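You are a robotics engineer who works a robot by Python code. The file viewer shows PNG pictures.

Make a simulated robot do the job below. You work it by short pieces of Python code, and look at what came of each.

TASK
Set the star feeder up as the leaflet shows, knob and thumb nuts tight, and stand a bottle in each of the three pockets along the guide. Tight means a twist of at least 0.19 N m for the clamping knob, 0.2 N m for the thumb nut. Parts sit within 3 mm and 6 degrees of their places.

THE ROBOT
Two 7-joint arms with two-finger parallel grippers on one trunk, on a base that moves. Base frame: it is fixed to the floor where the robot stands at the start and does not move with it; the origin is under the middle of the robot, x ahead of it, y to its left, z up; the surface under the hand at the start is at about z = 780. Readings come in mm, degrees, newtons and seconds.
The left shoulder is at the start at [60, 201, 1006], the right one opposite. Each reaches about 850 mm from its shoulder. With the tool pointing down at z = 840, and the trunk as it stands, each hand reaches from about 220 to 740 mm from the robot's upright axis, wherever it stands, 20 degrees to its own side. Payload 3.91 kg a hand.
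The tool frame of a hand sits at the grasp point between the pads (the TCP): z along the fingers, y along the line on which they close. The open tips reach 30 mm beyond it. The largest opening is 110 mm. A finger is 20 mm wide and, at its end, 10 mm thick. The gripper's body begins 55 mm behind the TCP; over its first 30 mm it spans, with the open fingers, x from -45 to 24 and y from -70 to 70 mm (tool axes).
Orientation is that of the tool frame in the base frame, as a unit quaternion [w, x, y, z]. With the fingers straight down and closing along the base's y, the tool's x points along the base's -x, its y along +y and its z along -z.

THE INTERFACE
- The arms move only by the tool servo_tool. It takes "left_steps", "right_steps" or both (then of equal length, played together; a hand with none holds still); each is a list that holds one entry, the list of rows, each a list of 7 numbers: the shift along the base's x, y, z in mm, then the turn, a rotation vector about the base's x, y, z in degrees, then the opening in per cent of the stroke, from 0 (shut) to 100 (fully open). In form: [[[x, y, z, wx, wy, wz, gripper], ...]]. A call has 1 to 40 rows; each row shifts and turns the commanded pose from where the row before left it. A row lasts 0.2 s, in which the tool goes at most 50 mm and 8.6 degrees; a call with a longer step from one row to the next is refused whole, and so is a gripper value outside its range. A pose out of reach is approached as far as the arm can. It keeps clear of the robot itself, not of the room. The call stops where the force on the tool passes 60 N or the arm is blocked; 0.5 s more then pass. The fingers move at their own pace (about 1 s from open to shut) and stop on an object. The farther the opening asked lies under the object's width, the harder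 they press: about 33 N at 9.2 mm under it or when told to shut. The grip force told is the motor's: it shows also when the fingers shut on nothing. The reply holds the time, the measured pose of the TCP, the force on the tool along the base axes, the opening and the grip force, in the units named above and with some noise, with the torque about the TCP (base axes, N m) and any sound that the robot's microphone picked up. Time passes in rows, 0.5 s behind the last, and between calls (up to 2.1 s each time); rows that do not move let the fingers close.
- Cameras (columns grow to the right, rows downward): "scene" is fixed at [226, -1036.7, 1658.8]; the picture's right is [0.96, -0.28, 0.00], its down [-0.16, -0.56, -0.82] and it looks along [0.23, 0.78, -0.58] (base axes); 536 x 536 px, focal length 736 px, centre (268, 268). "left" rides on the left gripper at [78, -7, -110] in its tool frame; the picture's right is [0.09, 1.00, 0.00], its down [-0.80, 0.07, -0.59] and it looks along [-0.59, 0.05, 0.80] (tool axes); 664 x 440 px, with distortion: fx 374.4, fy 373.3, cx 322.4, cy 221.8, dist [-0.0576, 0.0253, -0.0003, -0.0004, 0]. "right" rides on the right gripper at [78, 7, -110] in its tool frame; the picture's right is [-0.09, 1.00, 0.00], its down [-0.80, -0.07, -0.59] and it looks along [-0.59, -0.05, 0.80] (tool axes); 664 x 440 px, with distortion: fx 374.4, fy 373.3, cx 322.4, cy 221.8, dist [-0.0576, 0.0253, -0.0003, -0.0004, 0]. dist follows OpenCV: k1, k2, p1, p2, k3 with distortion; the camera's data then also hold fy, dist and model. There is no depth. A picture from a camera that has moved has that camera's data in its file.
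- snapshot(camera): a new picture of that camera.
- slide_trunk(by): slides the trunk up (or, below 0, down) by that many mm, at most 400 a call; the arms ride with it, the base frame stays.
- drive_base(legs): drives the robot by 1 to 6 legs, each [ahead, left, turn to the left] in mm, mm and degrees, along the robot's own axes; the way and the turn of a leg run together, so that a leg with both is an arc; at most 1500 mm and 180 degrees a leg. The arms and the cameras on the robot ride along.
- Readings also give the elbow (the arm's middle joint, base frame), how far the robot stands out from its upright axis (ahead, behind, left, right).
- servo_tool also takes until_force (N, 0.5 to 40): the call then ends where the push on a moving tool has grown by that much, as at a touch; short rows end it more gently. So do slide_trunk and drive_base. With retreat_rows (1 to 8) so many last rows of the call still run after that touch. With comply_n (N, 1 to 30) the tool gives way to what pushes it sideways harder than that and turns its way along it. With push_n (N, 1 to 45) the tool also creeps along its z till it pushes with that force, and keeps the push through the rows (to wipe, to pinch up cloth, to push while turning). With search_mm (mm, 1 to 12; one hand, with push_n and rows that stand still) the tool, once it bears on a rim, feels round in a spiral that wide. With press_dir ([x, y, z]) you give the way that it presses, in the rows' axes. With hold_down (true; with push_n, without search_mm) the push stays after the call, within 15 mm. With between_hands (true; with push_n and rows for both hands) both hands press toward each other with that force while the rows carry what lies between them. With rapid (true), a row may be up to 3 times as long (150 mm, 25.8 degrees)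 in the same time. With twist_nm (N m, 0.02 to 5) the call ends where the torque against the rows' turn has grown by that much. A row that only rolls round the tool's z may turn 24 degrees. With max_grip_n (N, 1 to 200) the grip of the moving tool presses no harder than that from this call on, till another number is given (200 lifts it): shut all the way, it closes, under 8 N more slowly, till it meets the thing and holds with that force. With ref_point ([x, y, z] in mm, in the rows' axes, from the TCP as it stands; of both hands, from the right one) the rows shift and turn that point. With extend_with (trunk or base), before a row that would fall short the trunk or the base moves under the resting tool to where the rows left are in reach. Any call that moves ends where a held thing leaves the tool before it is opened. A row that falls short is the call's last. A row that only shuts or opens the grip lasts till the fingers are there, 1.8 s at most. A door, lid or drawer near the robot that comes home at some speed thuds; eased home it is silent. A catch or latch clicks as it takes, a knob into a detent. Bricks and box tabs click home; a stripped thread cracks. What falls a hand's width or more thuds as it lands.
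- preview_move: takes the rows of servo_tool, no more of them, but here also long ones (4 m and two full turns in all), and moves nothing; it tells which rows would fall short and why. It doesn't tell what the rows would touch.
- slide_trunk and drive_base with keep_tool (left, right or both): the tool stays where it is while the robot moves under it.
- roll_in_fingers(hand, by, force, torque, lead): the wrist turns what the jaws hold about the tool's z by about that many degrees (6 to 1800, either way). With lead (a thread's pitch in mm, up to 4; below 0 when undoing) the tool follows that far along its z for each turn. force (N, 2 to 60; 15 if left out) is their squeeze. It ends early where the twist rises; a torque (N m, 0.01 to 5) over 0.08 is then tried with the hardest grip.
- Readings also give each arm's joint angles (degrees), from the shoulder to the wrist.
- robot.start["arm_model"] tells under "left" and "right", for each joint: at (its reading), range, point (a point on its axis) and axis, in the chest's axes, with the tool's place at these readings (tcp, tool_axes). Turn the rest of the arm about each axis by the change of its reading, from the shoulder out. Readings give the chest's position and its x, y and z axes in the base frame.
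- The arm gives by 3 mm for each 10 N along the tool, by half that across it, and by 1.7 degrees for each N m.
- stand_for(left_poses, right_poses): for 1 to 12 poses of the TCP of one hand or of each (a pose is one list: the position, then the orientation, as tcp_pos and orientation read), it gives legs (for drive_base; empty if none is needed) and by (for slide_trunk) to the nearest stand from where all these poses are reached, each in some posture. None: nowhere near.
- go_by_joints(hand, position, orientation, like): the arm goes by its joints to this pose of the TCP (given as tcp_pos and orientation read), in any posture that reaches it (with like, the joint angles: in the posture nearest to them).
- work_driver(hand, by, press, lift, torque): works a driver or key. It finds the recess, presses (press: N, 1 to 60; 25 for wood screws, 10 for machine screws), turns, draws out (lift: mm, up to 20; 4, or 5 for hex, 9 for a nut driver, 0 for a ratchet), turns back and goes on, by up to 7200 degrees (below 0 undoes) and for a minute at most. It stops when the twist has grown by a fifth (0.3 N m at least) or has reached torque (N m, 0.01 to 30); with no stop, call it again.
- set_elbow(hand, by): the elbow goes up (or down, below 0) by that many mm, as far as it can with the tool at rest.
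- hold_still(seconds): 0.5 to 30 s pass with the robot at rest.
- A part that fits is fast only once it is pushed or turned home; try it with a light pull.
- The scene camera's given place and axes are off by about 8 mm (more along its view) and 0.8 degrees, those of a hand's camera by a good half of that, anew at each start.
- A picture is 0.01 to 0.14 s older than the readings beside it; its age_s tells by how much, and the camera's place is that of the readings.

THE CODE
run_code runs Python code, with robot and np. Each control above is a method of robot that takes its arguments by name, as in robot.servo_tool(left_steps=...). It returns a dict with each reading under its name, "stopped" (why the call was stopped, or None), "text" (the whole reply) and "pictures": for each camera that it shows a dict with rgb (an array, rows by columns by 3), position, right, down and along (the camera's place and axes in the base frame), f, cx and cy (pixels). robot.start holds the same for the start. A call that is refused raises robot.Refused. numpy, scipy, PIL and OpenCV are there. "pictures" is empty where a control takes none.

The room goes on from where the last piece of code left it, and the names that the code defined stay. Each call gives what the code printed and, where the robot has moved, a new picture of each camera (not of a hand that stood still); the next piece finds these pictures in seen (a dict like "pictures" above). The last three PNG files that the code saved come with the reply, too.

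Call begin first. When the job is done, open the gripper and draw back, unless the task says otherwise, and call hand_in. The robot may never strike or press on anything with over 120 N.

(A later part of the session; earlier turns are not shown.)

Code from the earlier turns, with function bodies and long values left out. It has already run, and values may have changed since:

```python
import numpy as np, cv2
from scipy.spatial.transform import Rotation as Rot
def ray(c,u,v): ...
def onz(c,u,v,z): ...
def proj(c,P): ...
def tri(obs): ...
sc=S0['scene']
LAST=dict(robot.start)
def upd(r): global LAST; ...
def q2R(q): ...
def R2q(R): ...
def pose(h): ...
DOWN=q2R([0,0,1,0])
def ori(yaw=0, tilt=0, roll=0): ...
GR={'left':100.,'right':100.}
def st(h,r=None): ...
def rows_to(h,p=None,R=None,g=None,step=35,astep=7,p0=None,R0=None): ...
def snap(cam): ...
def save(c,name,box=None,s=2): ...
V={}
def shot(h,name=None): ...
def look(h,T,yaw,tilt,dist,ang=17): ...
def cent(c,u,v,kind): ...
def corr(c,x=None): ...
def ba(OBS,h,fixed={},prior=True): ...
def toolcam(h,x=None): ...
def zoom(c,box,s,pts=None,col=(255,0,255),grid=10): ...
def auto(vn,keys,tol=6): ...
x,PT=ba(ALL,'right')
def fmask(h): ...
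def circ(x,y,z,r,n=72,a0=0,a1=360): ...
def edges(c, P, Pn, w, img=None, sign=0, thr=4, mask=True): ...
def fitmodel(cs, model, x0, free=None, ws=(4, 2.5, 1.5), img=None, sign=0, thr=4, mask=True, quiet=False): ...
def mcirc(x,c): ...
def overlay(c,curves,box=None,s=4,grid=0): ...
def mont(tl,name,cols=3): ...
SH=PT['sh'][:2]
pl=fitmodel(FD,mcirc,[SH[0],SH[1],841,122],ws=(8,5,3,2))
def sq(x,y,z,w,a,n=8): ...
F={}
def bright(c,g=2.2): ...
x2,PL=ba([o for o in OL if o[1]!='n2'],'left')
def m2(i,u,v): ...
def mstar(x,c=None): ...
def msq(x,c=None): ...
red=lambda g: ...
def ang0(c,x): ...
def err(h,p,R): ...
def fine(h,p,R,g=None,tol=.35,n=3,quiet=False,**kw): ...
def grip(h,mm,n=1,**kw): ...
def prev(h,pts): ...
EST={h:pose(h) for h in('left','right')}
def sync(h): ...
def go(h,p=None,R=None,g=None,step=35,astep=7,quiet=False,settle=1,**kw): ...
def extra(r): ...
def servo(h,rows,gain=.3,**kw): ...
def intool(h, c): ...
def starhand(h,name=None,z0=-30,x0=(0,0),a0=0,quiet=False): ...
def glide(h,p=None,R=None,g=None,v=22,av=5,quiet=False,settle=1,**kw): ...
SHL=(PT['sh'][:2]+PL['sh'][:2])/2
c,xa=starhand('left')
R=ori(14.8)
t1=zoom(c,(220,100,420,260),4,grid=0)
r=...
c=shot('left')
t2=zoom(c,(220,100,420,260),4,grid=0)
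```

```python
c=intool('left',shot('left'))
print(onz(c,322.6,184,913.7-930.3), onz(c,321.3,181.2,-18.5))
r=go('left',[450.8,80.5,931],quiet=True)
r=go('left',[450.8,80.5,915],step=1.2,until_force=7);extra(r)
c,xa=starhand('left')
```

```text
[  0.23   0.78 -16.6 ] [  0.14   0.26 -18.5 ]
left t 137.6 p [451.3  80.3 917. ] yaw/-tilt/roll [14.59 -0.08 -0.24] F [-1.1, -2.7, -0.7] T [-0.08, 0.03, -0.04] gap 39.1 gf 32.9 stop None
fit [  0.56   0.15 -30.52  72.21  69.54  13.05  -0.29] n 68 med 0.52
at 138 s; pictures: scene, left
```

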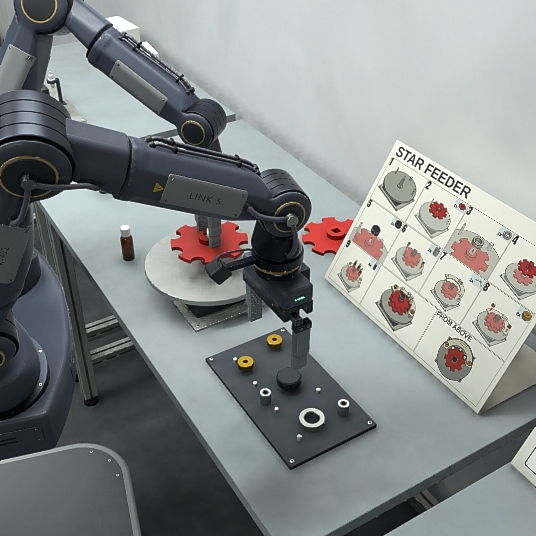

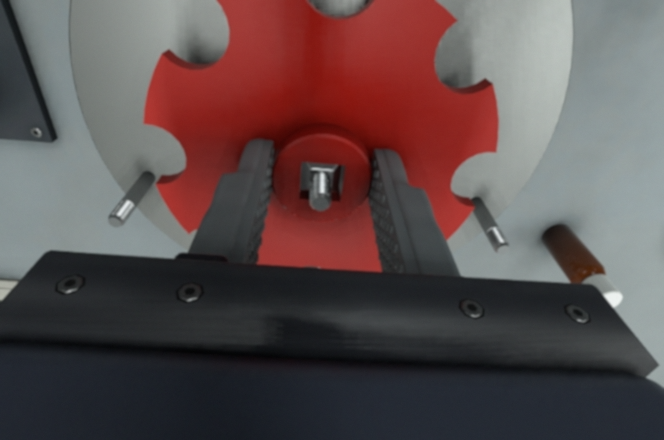

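```python
r=go('left',[451.0,80.2,878],step=1.8,until_force=8);extra(r)
p=pose('left')[0]
if p[2]<885.5:
    grip('left',56,n=2)
    c,xa=starhand('left');print('star plate z',pose('left')[0][2]+xa[2])
    glide('left',[451,80.2,975],v=15)
```

```text
left t 142.3 p [451.4  80.1 883.8] yaw/-tilt/roll [14.71 -0.21 -0.14] F [0.5, -0.6, -0.9] T [-0.01, -0.03, 0.01] gap 39.1 gf 32.7 stop stopped in row 21 (left hand): the force on the tool changed by as much as was asked; the commanded pose now lies on the row's line, as far along as the tool got
  >> stopped in row 21 (left hand): the force on the tool changed by as much as was asked; the commanded pose now lies on the row's line, as far along as the tool got
left t 143.5 p [450.7  81.  884.2] yaw/-tilt/roll [14.59 -0.1  -0.13] F [0.1, 0.0, -0.1] T [-0.01, -0.02, -0.01] gap 56.0 gf 0.0 stop None
fit [  0.02  -0.47 -30.75  72.21  69.54  13.05  -0.2 ] n 67 med 0.38
star plate z 853.4479472326412
left t 145.8 p [450.7  79.2 976.1] yaw/-tilt/roll [14.59 -0.1  -0.13] F [0.7, -0.3, -0.1] T [0.02, -0.02, 0.0] gap 56.0 gf 0.1 stop None
at 146 s; pictures: scene, left
```

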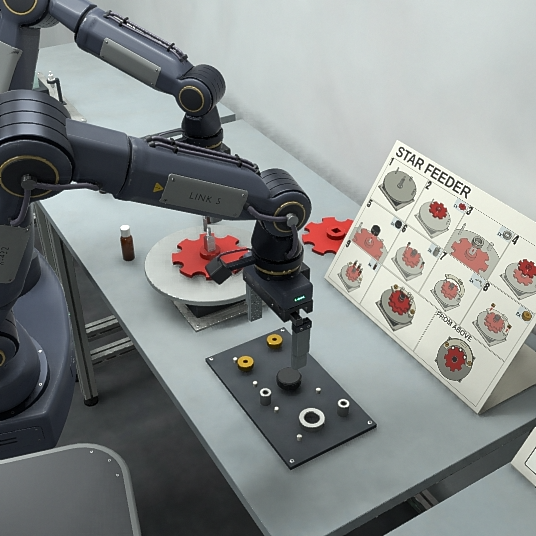

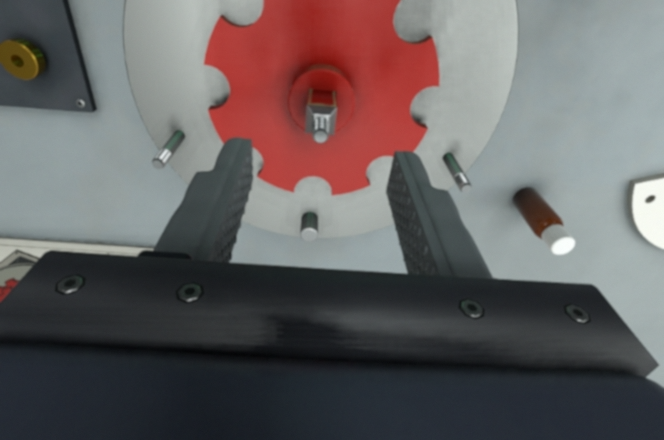

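```python
glide('left',[450,400,1020],ori(14.6),v=35)
sync('right')
R=ori(14.6)
glide('right',[518.7,-315.7,850],R,g=52,v=30)
c=corr(shot('right','R1'))
o=fitmodel([c],mcirc,F['ring'],free=[0,1],sign=-1)
glide('right',[o[0],o[1],827],R)
r=go('right',[o[0],o[1],810],step=1.5,until_force=4);extra(r)
def circhand(h,r,z,x0=(0,0),sign=-1,free=[0,1,2],a0=0,a1=360,**kw):
    c=intool(h,shot(h));c.pop('h')
    m=lambda x,c:(circ(*x,72,a0,a1),circ(x[0],x[1],x[2],x[3]+.3,72,a0,a1))
    x=fitmodel([c],m,[*x0,z,r],free=free,sign=sign,ws=(7,4,2),**kw)
    return c,x
c,x=circhand('right',20.1,798.2-pose('right')[0][2])
mont([overlay(c,[circ(*x)],s=5)],'a.png')
```

```text
left t 149.9 p [ 450.7  400.2 1021.2] yaw/-tilt/roll [14.7  -0.1  -0.13] F [0.6, -0.6, -0.4] T [0.0, -0.02, 0.0] gap 56.0 gf 0.1 stop None
right t 151.9 p [ 519.1 -316.1  850.3] yaw/-tilt/roll [14.48  0.34  0.04] F [-0.1, 0.0, 0.0] T [0.02, 0.0, 0.01] gap 56.7 gf 0.1 stop None
fit [ 518.79 -315.21  798.29   20.09] n 72 med 0.45
right t 153.2 p [ 517.8 -315.2  827.7] yaw/-tilt/roll [14.48 -0.26  0.2 ] F [0.5, 0.1, 0.2] T [0.02, -0.02, 0.0] gap 56.7 gf 0.0 stop None
right t 155.8 p [ 517.3 -315.1  817.7] yaw/-tilt/roll [14.48 -0.24  0.08] F [-0.1, 0.0, 0.1] T [0.02, 0.01, -0.02] gap 56.7 gf 0.1 stop stopped in row 10 (right hand): the force on the tool changed by as much as was asked; the commanded pose now lies on the row's line, as far along as the tool got
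  >> stopped in row 10 (right hand): the force on the tool changed by as much as was asked; the commanded pose now lies on the row's line, as far along as the tool got
fit [  0.68  -0.36 -22.13  20.1 ] n 72 med 0.11
at 156 s; pictures: scene, right, left, a.png
```

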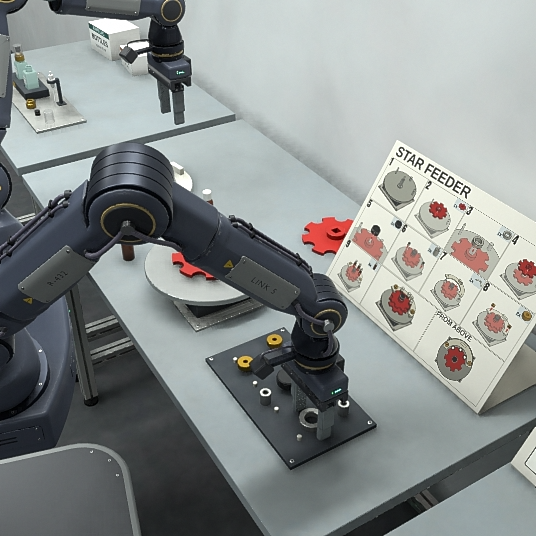

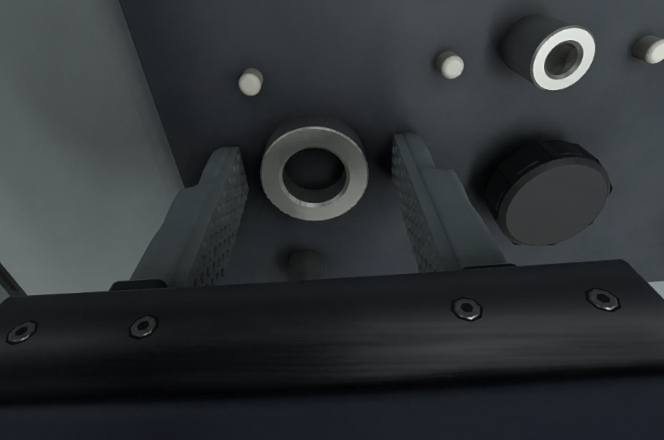

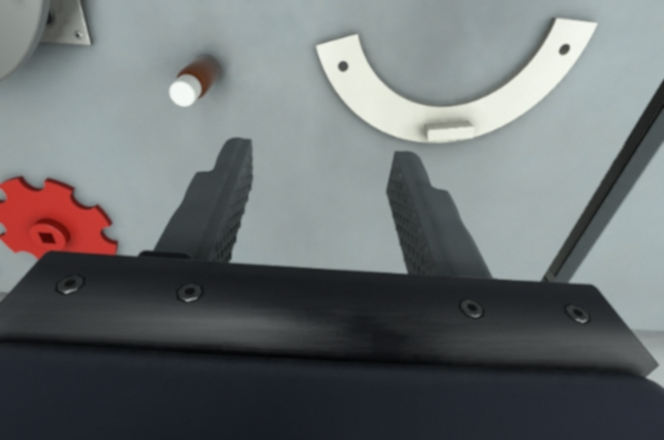

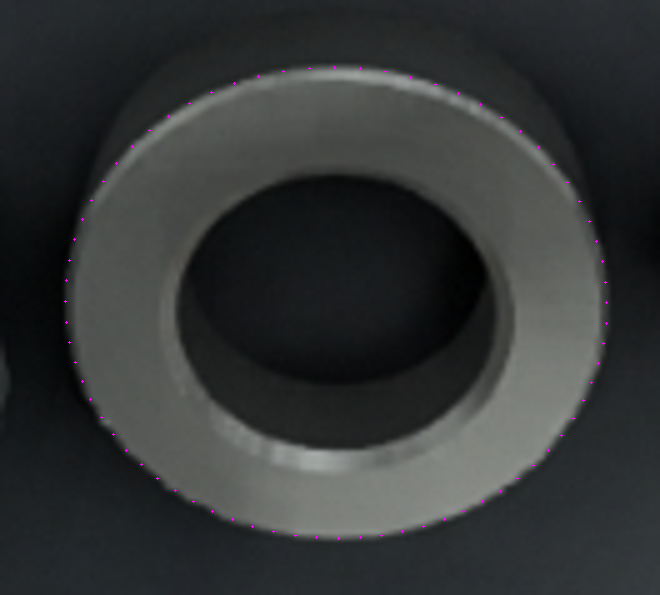

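```python
def lift(h,dz=(4,12,30),stp=(1,3,8)):
    for d,s in zip(dz,stp):
        r=go(h,EST[h][0]+[0,0,d],step=s,settle=2);extra(r)
        if r['stopped']: raise RuntimeError(r['stopped'])
r=grip('right',0,n=4);extra(r)
c,x=circhand('right',20.1,-22)
lift('right')
c,x=circhand('right',20.1,-22)
mont([overlay(c,[circ(*x)],s=5)],'a.png')
```

```text
right t 157.2 p [ 517.7 -315.2  817.7] yaw/-tilt/roll [14.25 -0.11 -0.01] F [0.3, 0.3, 0.0] T [-0.02, 0.0, 0.02] gap 38.8 gf 33.3 stop None
fit [  0.37   0.78 -21.81  20.1 ] n 69 med 0.12
right t 158.7 p [ 517.8 -315.6  821.3] yaw/-tilt/roll [14.25 -0.11 -0.01] F [0.0, 0.5, 0.3] T [-0.02, 0.02, 0.01] gap 38.8 gf 33.8 stop None
right t 160.0 p [ 517.9 -316.4  832.8] yaw/-tilt/roll [14.25 -0.11 -0.01] F [-0.1, 0.3, -0.6] T [-0.02, -0.01, 0.0] gap 38.8 gf 33.2 stop None
right t 161.3 p [ 517.4 -316.2  865.5] yaw/-tilt/roll [14.25 -0.11 -0.01] F [-0.5, 0.2, -0.4] T [0.01, 0.01, 0.01] gap 38.8 gf 33.2 stop None
fit [  0.52   0.8  -22.05  20.1 ] n 66 med 0.17
at 161 s; pictures: scene, right, a.png
```

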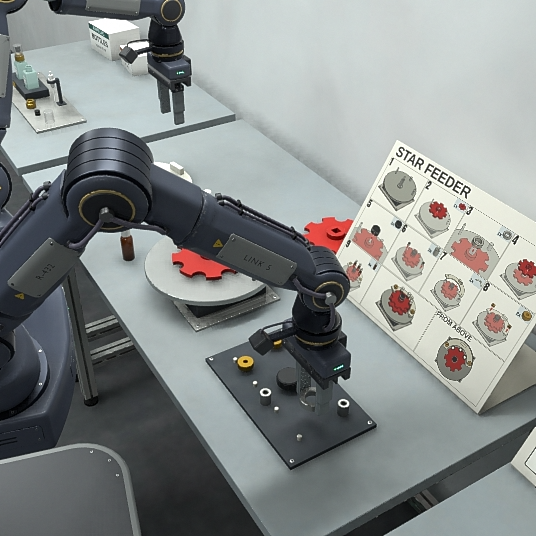

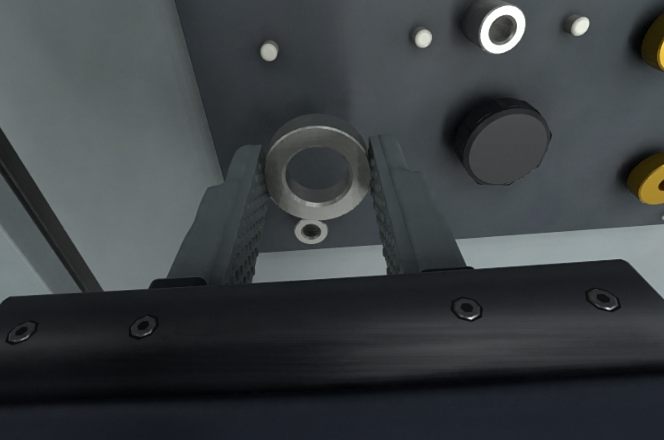

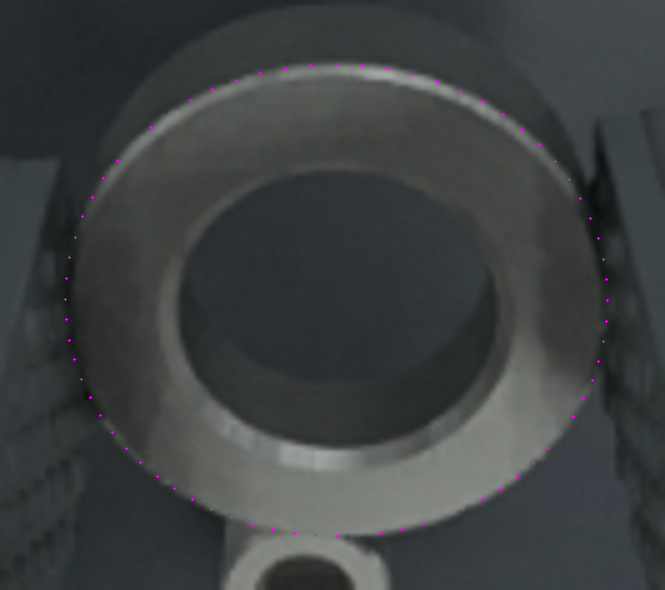

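```python
def Rz(a): return Rot.from_euler('z',a,degrees=True)
off=Rz(14.6).apply([.5,.8,0])
glide('right',[510,-290,962],ori(14.6))
glide('right',[SH[0]-off[0],SH[1]-off[1],962],ori(14.6),v=30)
c=corr(shot('right','R2'))
xs=fitmodel([c],mstar,[*SH,853.2,*F['starA'][3:6],14.6],free=[0,1,2,6],img=red,sign=-1)
c2,x=circhand('right',20.1,-22)
mont([overlay(c,[mstar(xs)[0],circ(*PT['rest'],6,16),circ(*PT['stL'],4,16),circ(*PT['stR'],4,16),circ(*PT['sh'],4,16)],box=(100,0,560,300),s=3)],'a.png')
```

```text
right t 163.3 p [ 508.9 -289.6  962. ] yaw/-tilt/roll [14.93  0.    0.  ] F [-0.8, -0.4, 0.2] T [0.01, -0.02, 0.02] gap 38.8 gf 33.1 stop None
right t 168.5 p [451.8  79.9 962.2] yaw/-tilt/roll [14.93  0.    0.  ] F [-0.9, 0.1, -0.5] T [0.0, 0.03, 0.0] gap 38.8 gf 33.3 stop None
fit [452.2   80.3  852.73  72.21  69.54  13.05  14.69] n 60 med 0.31
fit [  1.49   0.74 -24.57  20.1 ] n 45 med 0.36
at 168 s; pictures: scene, right, a.png
```

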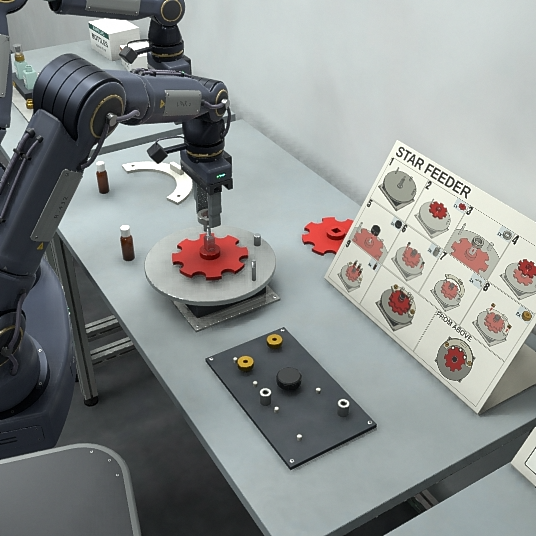

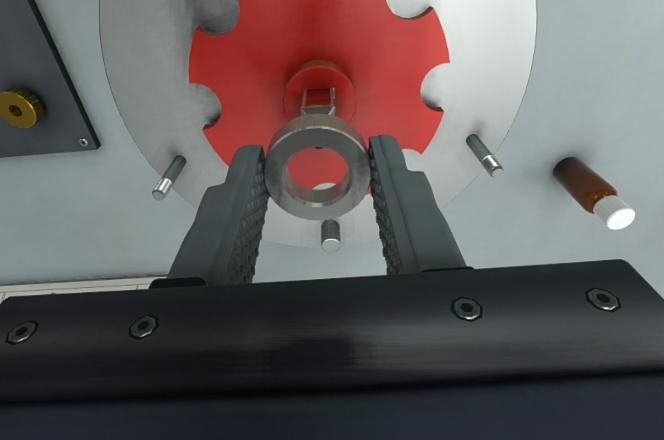

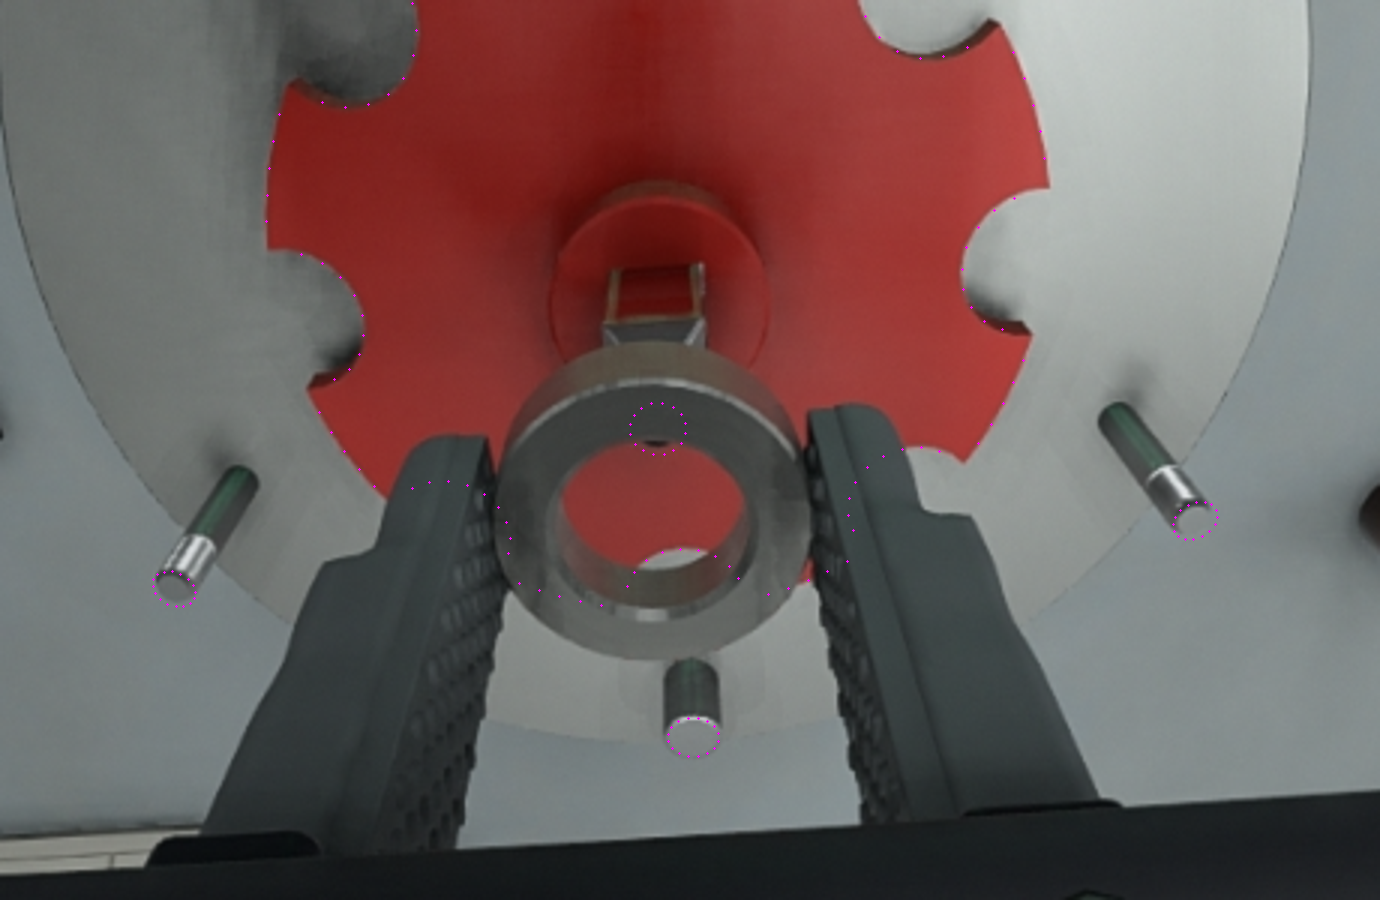

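```python
T=[452.0-off[0],80.3-off[1]]
glide('right',[*T,934],ori(14.6))
r=go('right',[*T,890],step=1.8,until_force=6);extra(r)
c=shot('right');mont([zoom(c,(220,100,420,260),4,grid=0)],'a.png')
```

```text
right t 169.6 p [451.8  78.1 932.2] yaw/-tilt/roll [14.93  0.11  0.01] F [0.5, 0.0, 0.0] T [-0.02, -0.06, -0.01] gap 38.8 gf 33.1 stop None
right t 175.1 p [451.3  77.6 893.8] yaw/-tilt/roll [14.82  0.    0.  ] F [0.8, 1.3, -1.0] T [0.03, -0.05, 0.01] gap 38.8 gf 33.4 stop stopped in row 25 (right hand): the force on the tool changed by as much as was asked; the commanded pose now lies on the row's line, as far along as the tool got
  >> stopped in row 25 (right hand): the force on the tool changed by as much as was asked; the commanded pose now lies on the row's line, as far along as the tool got
at 175 s; pictures: scene, right, a.png
```

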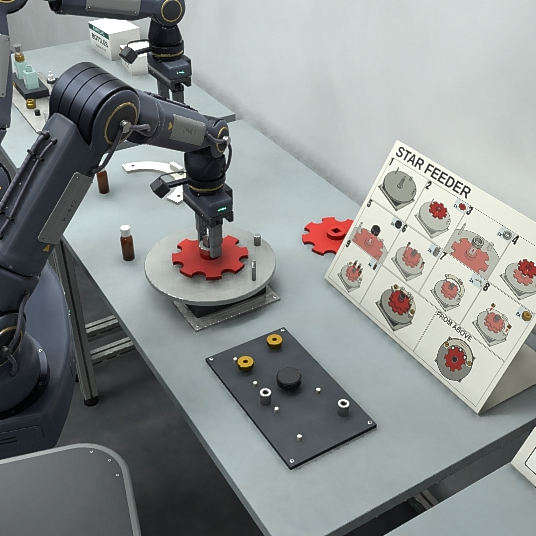

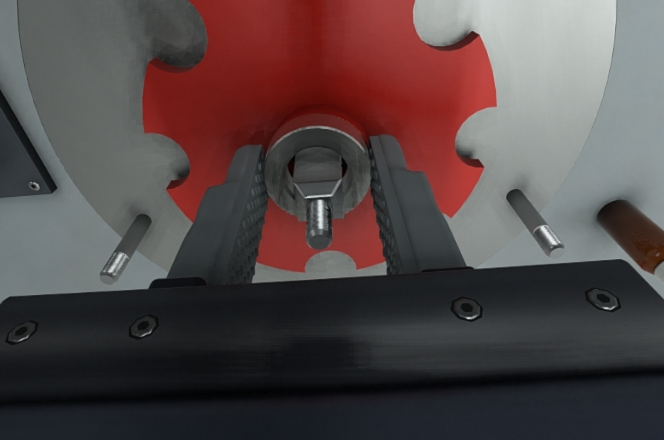

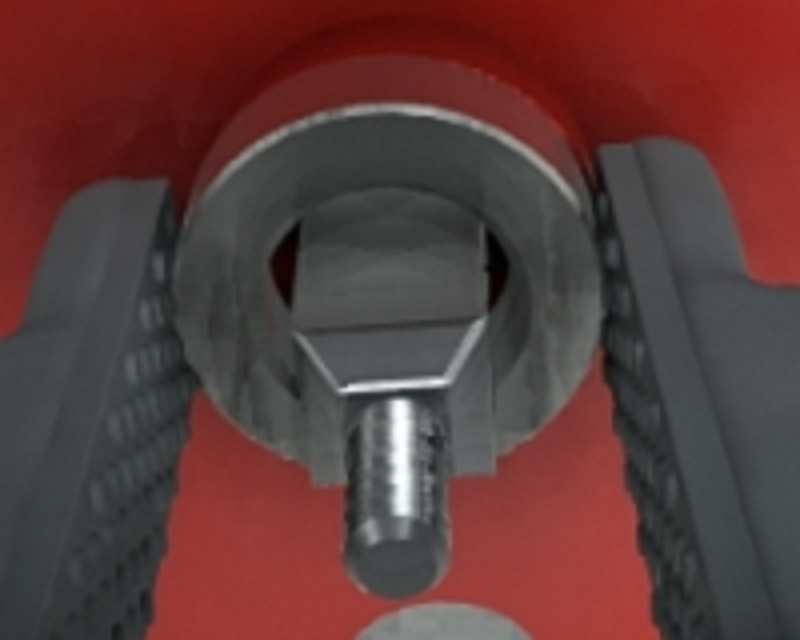

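```python
grip('right',60,n=2)
glide('right',[451.5,79,975],v=15)
c=corr(shot('right','R3'))
xr=fitmodel([c],mcirc,[*SH,876,20.1],free=[0,1,2]);t1=overlay(c,[circ(*xr)],s=5)
glide('right',[400,-250,1000],ori(60,0),g=100,v=35,av=7)
glide('right',[320,-290,960],ori(115,20),v=35,av=7)
c=shot('right','trunk');mont([zoom(bright(c,1.6),(0,0,664,300),2,grid=50)],'a.png');mont([t1],'b.png')
print(robot.stand_for(left_poses=[[741.6,164.5,816]+R2q(ori(14.6)),[741.6,164.5,960]+R2q(ori(14.6)),[451,80,965]+R2q(ori(14.6))]))
```

```text
right t 176.1 p [450.8  79.2 896.9] yaw/-tilt/roll [14.82  0.11  0.01] F [-0.3, 0.2, 0.0] T [0.0, -0.01, 0.02] gap 59.7 gf 0.1 stop None
right t 178.2 p [451.   79.7 976. ] yaw/-tilt/roll [14.93  0.    0.  ] F [0.4, 0.0, 0.3] T [0.01, 0.01, 0.0] gap 59.7 gf 0.2 stop None
fit [452.5   81.41 873.2   20.1 ] n 71 med 0.16
right t 182.2 p [ 398.4 -251.4 1000.2] yaw/-tilt/roll [59.9   0.18  0.37] F [-0.4, 0.2, 0.1] T [0.0, 0.01, 0.0] gap 109.5 gf 0.1 stop None
right t 185.5 p [ 320.4 -289.4  960.9] yaw/-tilt/roll [114.74 -19.96   0.21] F [0.0, -0.4, 0.5] T [0.01, 0.01, 0.01] gap 109.5 gf 0.2 stop None
{'stopped': None, 'text': 'legs: [[75.0, 0.0, 0.0], [0.0, 0.0, -30.0]]\nby: 100.0', 'legs': [[75.0, 0.0, 0.0], [0.0, 0.0, -30.0]], 'by': 100.0, 'pictures': {}}
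at 186 s; pictures: scene, right, a.png, b.png
```

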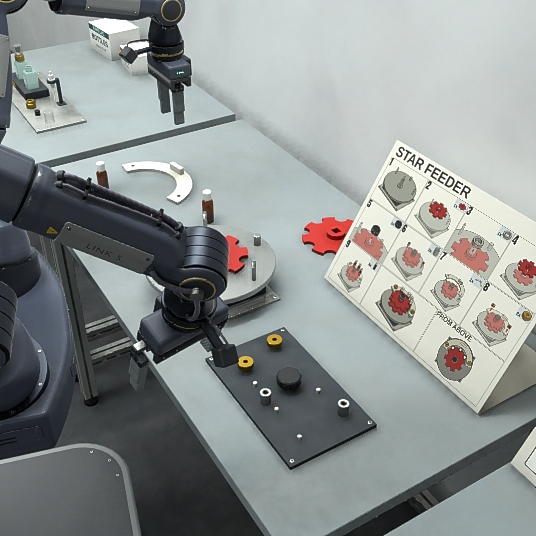

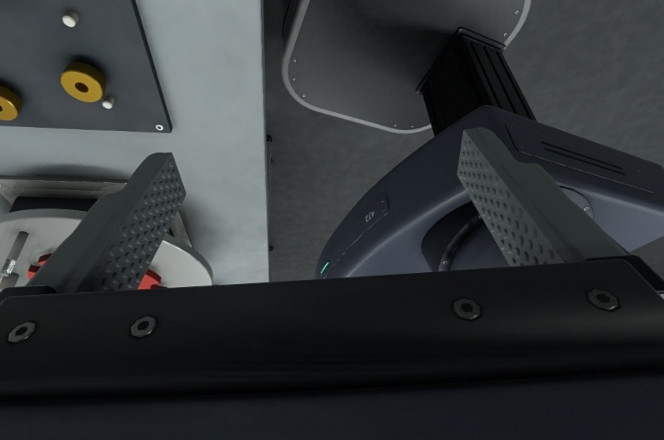

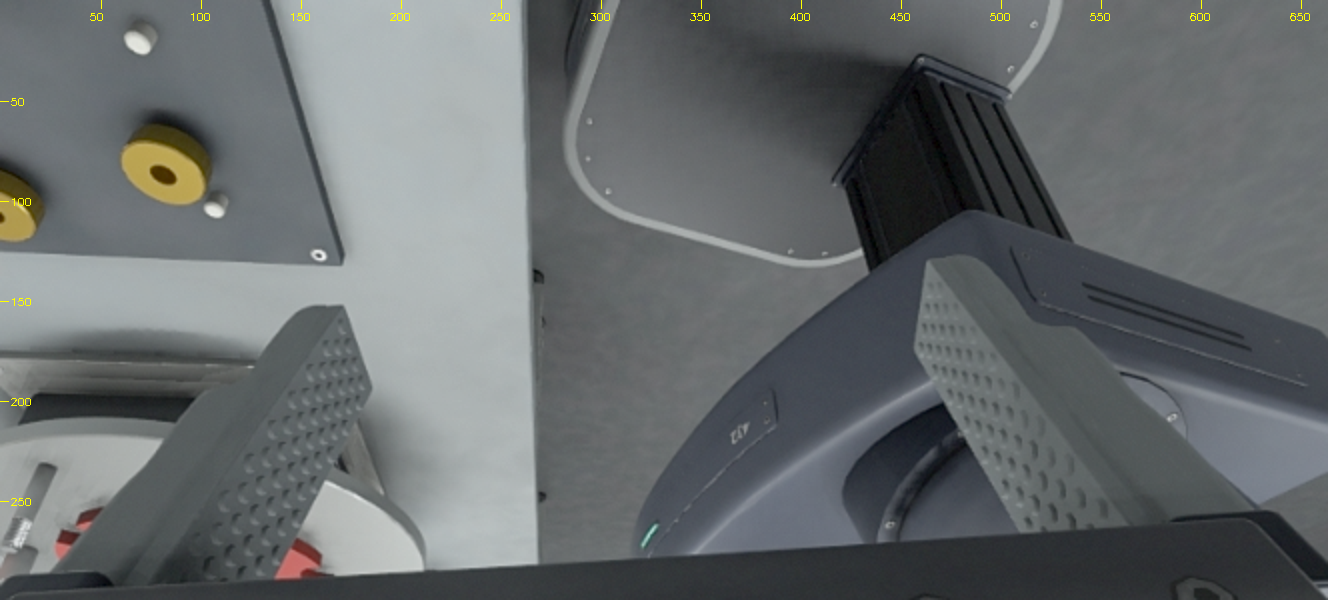

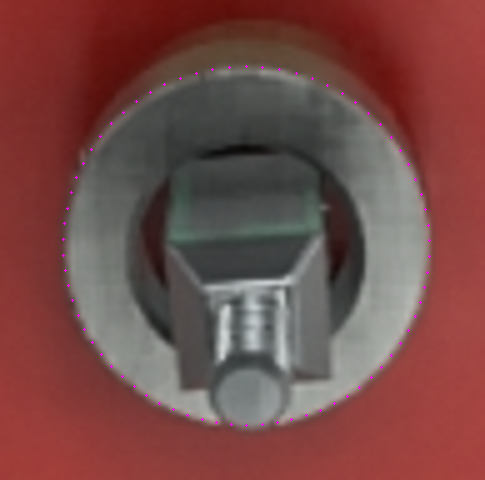

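```python
c1=corr(V['trunk'])
print(c1['position'])
glide('right',[330,-170,1000],ori(120,25),v=35,av=7)
c2=corr(shot('right','trunk2'))
mont([zoom(bright(c2,1.6),(0,0,664,300),2,grid=50)],'a.png')
n=np.array([np.cos(np.radians(14.6)),np.sin(np.radians(14.6)),0])
for z in(700,750,800,850):
    print(z,[onz(c1,u,v,z).round(0) for u,v in[(318,265),(335,230),(375,185),(430,140),(483,105)]])
print('edge',onz(c1,268,270,780)@n)
```

```text
[ 357.42 -382.49 1031.22]
right t 187.7 p [ 330.4 -170.1 1001.7] yaw/-tilt/roll [119.75 -24.88   0.15] F [0.1, -0.2, 0.3] T [0.0, 0.02, -0.01] gap 109.5 gf 0.0 stop None
700 [array([119., 243., 700.]), array([137., 110., 700.]), array([129., -21., 700.]), array([ 106., -123.,  700.]), array([  80., -190.,  700.])]
750 [array([155., 149., 750.]), array([171.,  36., 750.]), array([164., -76., 750.]), array([ 144., -162.,  750.]), array([ 122., -219.,  750.])]
800 [array([191.,  54., 800.]), array([204., -39., 800.]), array([ 198., -130.,  800.]), array([ 182., -202.,  800.]), array([ 163., -248.,  800.])]
850 [array([227., -40., 850.]), array([ 237., -113.,  850.]), array([ 233., -185.,  850.]), array([ 220., -241.,  850.]), array([ 205., -277.,  850.])]
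edge 269.24910450942616
at 188 s; pictures: scene, right, a.png
```

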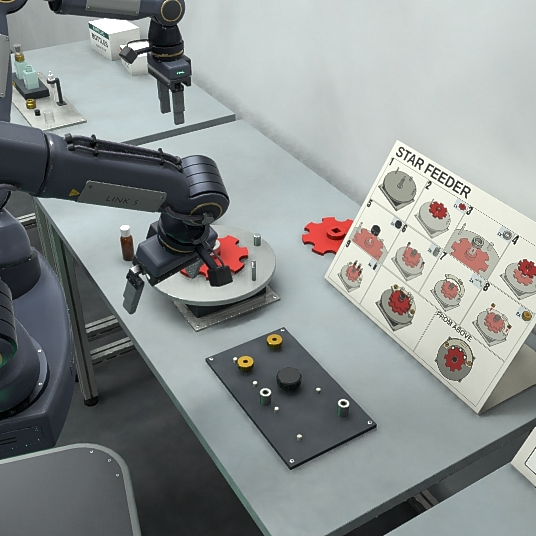

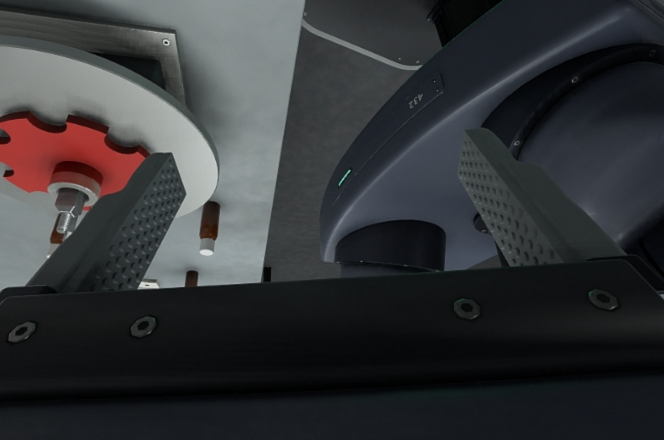

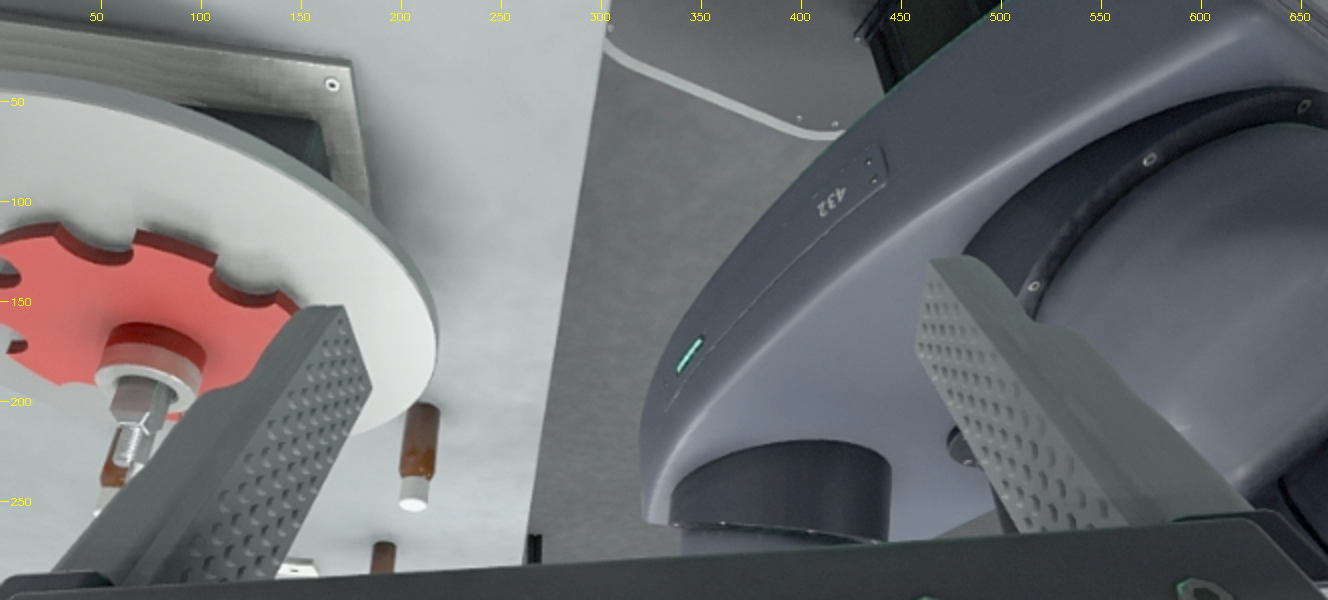

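```python
print('lamp',tri([(c1,325,267),(c2,345,177)]))
print('432',tri([(c1,370,216),(c2,416,101)]))
print('corner',tri([(c1,483,105),(sc,55,447)]), [onz(c1,483,105,z) for z in (680,700,720)])
print('base corner',[onz(c1,u,v,z).round() for u,v in[(283,70),(300,103),(405,132)] for z in(200,300)])
print('base edge scene',[onz(sc,u,v,z).round() for u,v in[(100,446),(130,490),(140,535)] for z in(250,)])
print('table leg foot',onz(sc,91,403,0), onz(c2,266,275,400))
```

```text
lamp (array([178.47,  59.57, 798.95]), [0.34, 0.34])
432 (array([177.1 , -77.83, 799.75]), [0.35, 0.35])
corner (array([ 132.59, -222.28,  774.79]), [10.96, 10.96]) [array([  62.79, -178.9 ,  680.  ]), array([  79.57, -190.5 ,  700.  ]), array([  96.34, -202.09,  720.  ])]
base corner [array([222., 181., 200.]), array([238., 113., 300.]), array([150., 266., 200.]), array([175., 188., 300.]), array([-183.,  265.,  200.]), array([-118.,  187.,  300.])]
base edge scene [array([177., 256., 250.]), array([229., 103., 250.]), array([234., -23., 250.])]
table leg foot [159.23 666.03   0.  ] [-169.08 1458.79  400.  ]
at 188 s; pictures: none, as the robot has not moved
```

```python
glide('right',[450,-220,1000],ori(30,0),v=35,av=7)
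r=upd(robot.drive_base(legs=[[0,0,-20]]));print(r['text'])
sync('left');sync('right')
prev('left',[([690,164.5,900],ori(14.6)),([741.6,164.5,860],ori(14.6)),([741.6,164.5,816],ori(14.6))])
```

```text
right t 192.2 p [ 450.3 -219.4  999.9] yaw/-tilt/roll [29.8   0.08  0.14] F [0.4, -0.4, -0.3] T [-0.02, -0.01, 0.0] gap 109.5 gf 0.1 stop None
time: 196.5
left_tcp_pos: [525.7, 297.0, 1021.0]
left_orientation: [0.002, -0.02, 1.0, -0.002]
left_contact_force: [-0.1, -0.6, -0.5]
left_ft_torque: [0.04, -0.01, 0.05]
left_finger_gap: 56.0
left_grip_force: 0.0
left_joint angles: [9.1, 16.6, -9.0, 82.3, -16.9, 75.5, 0.4]
left_elbow: [220.9, 288.6, 1303.5]
right_tcp_pos: [394.0, -310.3, 1000.8]
right_orientation: [-0.001, -0.152, 0.988, 0.0]
right_contact_force: [0.1, -0.3, -0.4]
right_ft_torque: [-0.05, 0.01, -0.01]
right_finger_gap: 109.5
right_grip_force: 0.1
right_joint angles: [-13.2, 18.5, -7.2, 95.2, -18.8, 69.7, -16.4]
right_elbow: [99.1, -317.2, 1316.9]
trunk travel left (down, up): [-450.0, 140.0]
robot x, y, heading: [-0.9, -2.3, -12.2]
stands out: [500.0, 287.0, 461.0, 353.0]
chest position: [2.6, -0.5, 1006.2]
chest axes: [[0.9771, -0.213, -0.0017], [0.213, 0.9771, -0.0004], [0.0018, 0.0, 1.0]]
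stops so far: 1
stopped in leg 1: the robot was blocked (the scanner: something stands in the base's way); the commanded pose is now the measured one
every row is in reach
at 197 s; pictures: scene, right, left
```

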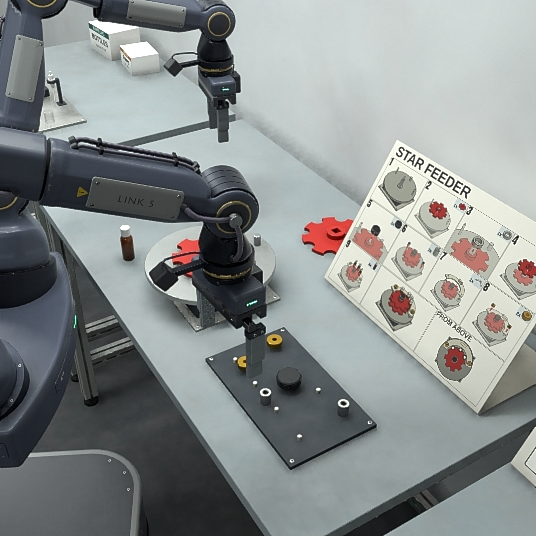

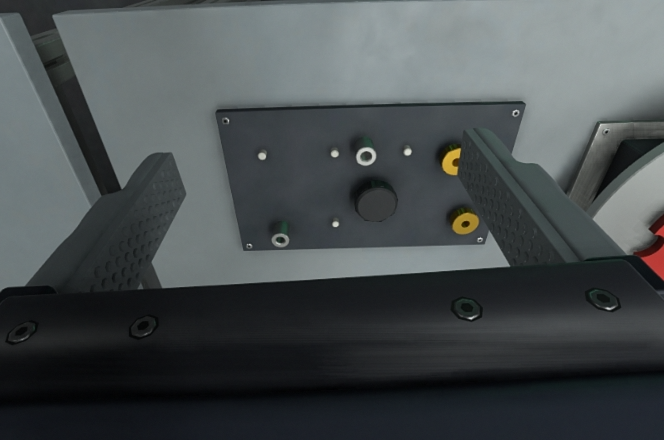

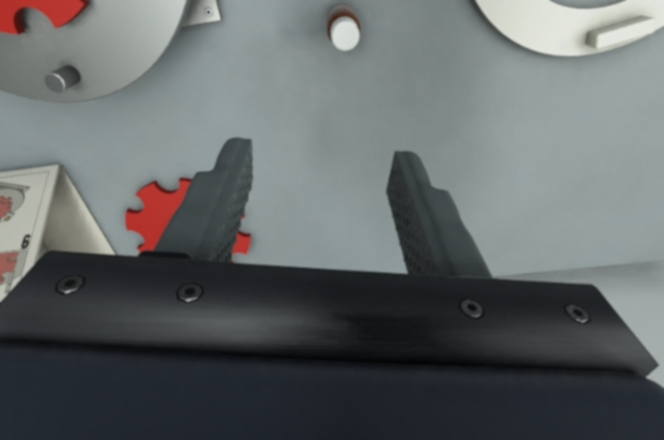

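```python
c=corr(shot('right','chk'))
for k in('p2','p3','p4','p5','n2'):
    u,v=proj(c,PT[k])[0];u1,v1=cent(c,u,v,k[0]);print(k,onz(c,u1,v1,PT[k][2])-PT[k])
R=ori(14.6)
glide('left',[690,190,920],R,v=30)
glide('left',[738,164.5,862],R,g=50)
c=corr(shot('left','B1'))
xb=fitmodel([c],mstar,[*F['starB'][:3],*F['starA'][3:6],14.6],free=[0,1,2,6],img=red,sign=-1,ws=(9,6,3,2))
mont([overlay(c,[mstar(xb)[0],circ(*xb[:2],xb[2]+12,20),sq(*xb[:2],xb[2]+12,16.5,xb[6])],s=3)],'a.png')
print(LAST['left_joint angles'])
```

```text
p2 [-0.8  -0.27 -0.  ]
p3 [-0.92 -0.33  0.  ]
p4 [-0.93 -0.38  0.  ]
p5 [-0.74 -0.39  0.  ]
n2 [-0.83 -0.11  0.  ]
left t 199.5 p [691.1 187.8 919.3] yaw/-tilt/roll [14.59  0.23  0.03] F [-0.6, -0.4, -0.6] T [0.03, 0.0, 0.02] gap 56.0 gf 0.0 stop None
  >> stops so far: 1
left t 201.4 p [737.9 162.7 861.1] yaw/-tilt/roll [14.59  0.13 -0.1 ] F [-0.8, 0.0, -0.2] T [-0.01, -0.01, -0.01] gap 55.2 gf 0.0 stop None
  >> stops so far: 1
fit [743.29 165.51 787.5   72.21  69.54  13.05  14.46] n 83 med 0.19
[6.4, 70.5, -8.4, 22.3, -11.8, 84.2, 18.7]
at 201 s; pictures: scene, left, a.png
```

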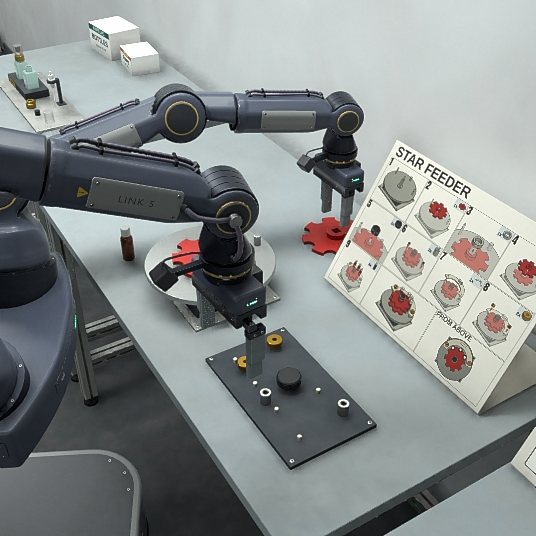

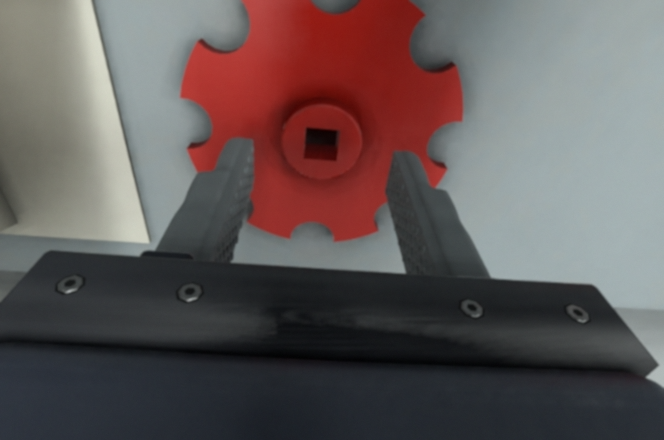

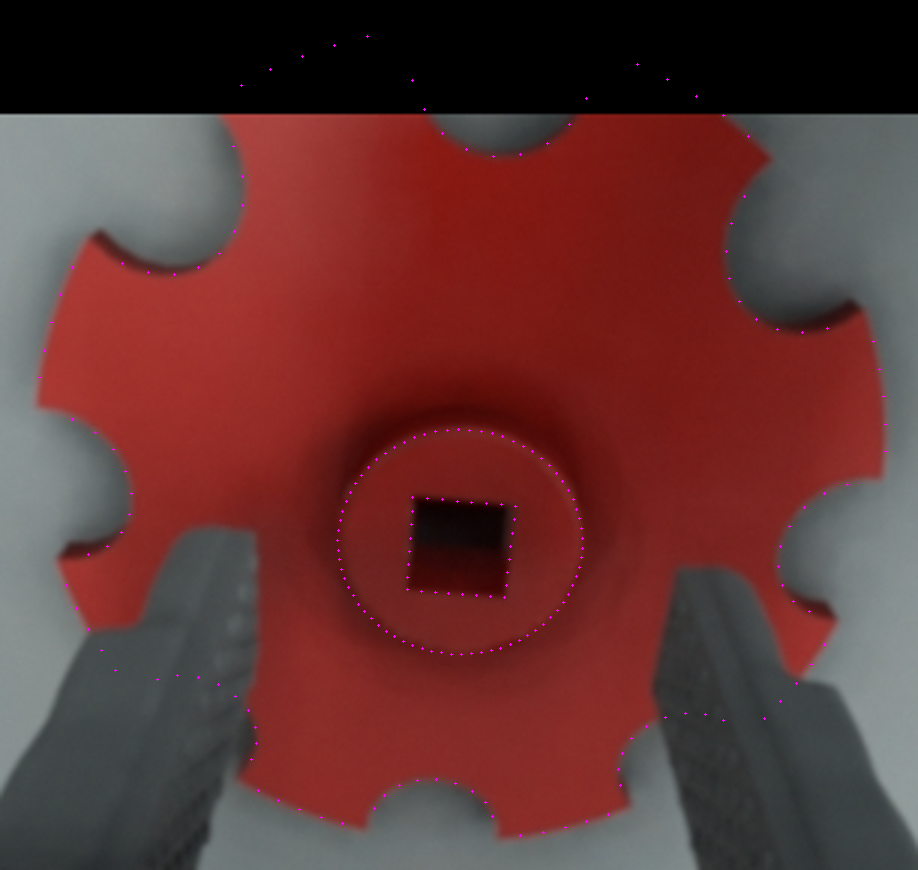

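```python
def extra(r):
    skip=('time','left_','right_','trunk travel','robot x','stands out','chest ','left joints','right joints','stops so far')
    t=[l for l in r['text'].split('\n') if not l.startswith(skip) and not(r['stopped'] and r['stopped'] in l)]
    if t: print('  >>',' | '.join(t))
def st(h,r=None):
    r=r or LAST
    p,R=pose(h); e=(R*DOWN.inv()).as_euler('ZYX',degrees=True)
    print(h[0],'t',r['time'],'p',p,'ypr',e,'F',r[h+'_contact_force'],'T',r[h+'_ft_torque'],'gap',r[h+'_finger_gap'],'gf',r[h+'_grip_force'],'| '+r['stopped'].split('; the commanded')[0] if r['stopped'] else '')
T=[743.0,165.3]
glide('left',[*T,828],ori(14.5))
r=go('left',[*T,810],step=1.5,until_force=5);extra(r)
c,xa=starhand('left')
assert r['stopped'] and abs(xa[0])<3.5 and abs(xa[1])<3.5 and xa[2]>-32
r=grip('left',0,n=4);extra(r)
c,xa=starhand('left')
lift('left',(3,4,10),(1,1.5,3))
c,xa=starhand('left')
```

```text
l t 202.6 p [743.9 165.  828.3] ypr [14.59  0.13 -0.1 ] F [0.4, 0.5, 0.6] T [-0.02, 0.0, -0.01] gap 55.2 gf 0.1 
l t 205.5 p [744.6 166.8 817.9] ypr [14.48 -0.01  0.11] F [-0.8, -0.5, 1.1] T [0.0, -0.02, 0.01] gap 55.2 gf 0.1 | stopped in row 12 (left hand): the force on the tool changed by as much as was asked
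fit [ -1.97  -0.72 -30.27  72.21  69.54  13.05  -0.14] n 70 med 0.36
l t 207.5 p [742.7 165.7 817.6] ypr [14.59  0.11  0.01] F [-0.9, 0.6, 0.1] T [0.1, -0.02, 0.06] gap 39.0 gf 33.2 
fit [ -1.16   0.2  -30.31  72.21  69.54  13.05  -0.2 ] n 66 med 0.35
l t 208.5 p [743.7 166.7 820.7] ypr [14.59  0.23  0.03] F [-0.1, 0.4, -1.1] T [0.01, -0.02, -0.02] gap 39.0 gf 33.0 
l t 209.6 p [742.8 166.1 825.5] ypr [14.59  0.1   0.13] F [-0.2, -0.1, -2.1] T [-0.01, 0.0, -0.01] gap 39.0 gf 33.4 
l t 210.9 p [741.9 165.7 834. ] ypr [14.59  0.1   0.13] F [-0.6, 0.1, -1.9] T [-0.02, -0.03, 0.03] gap 39.0 gf 33.3 
fit [ -1.08   0.2  -30.4   72.21  69.54  13.05  -0.24] n 66 med 0.38
at 211 s; pictures: scene, left
```

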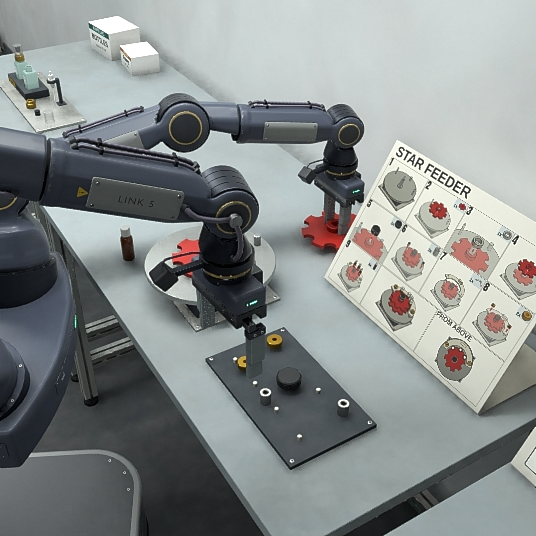

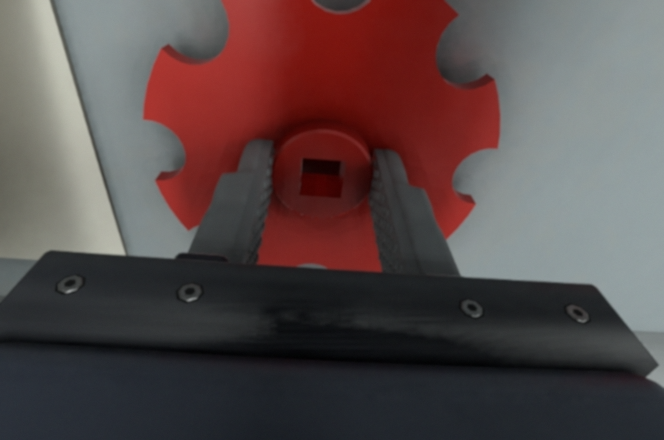

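```python
glide('left',[712,180,880],v=12)
glide('left',[665,170,970],v=18)
c,xa=starhand('left',x0=xa[:2])
off=Rz(14.6).apply([xa[0],xa[1],0])
T=np.array([451.7,80.2])-off[:2]
glide('left',[*T,965],ori(14.8))
glide('left',[*T,958],ori(14.8))
c,xa=starhand('left',x0=xa[:2])
c=corr(shot('left','B2'))
mont([overlay(c,[circ(*pl),circ(*PT['stL'],4,16),circ(*PT['stR'],4,16),circ(*PT['sh'],4,16)],box=(80,0,560,280),s=3)],'a.png')
```

```text
l t 213.1 p [711.7 179.4 880.4] ypr [14.59  0.1   0.13] F [0.7, -0.1, -1.8] T [-0.01, 0.0, 0.0] gap 39.0 gf 32.9 
l t 215.2 p [664.9 170.3 970.7] ypr [14.59  0.1   0.13] F [0.0, -0.3, -1.1] T [0.01, -0.02, -0.04] gap 39.0 gf 32.8 
fit [ -1.09   0.2  -30.55  72.21  69.54  13.05  -0.38] n 66 med 0.37
l t 219.4 p [452.9  79.7 966.7] ypr [14.59  0.1   0.13] F [0.1, -0.4, -1.6] T [-0.04, 0.01, -0.03] gap 39.0 gf 32.6 
l t 220.5 p [453.2  81.7 958.9] ypr [14.59  0.1   0.13] F [-0.2, 0.0, -1.1] T [0.03, -0.03, 0.0] gap 39.0 gf 33.3 
fit [ -1.02   0.3  -30.51  72.21  69.54  13.05  -0.3 ] n 61 med 0.49
at 221 s; pictures: scene, left, a.png
```

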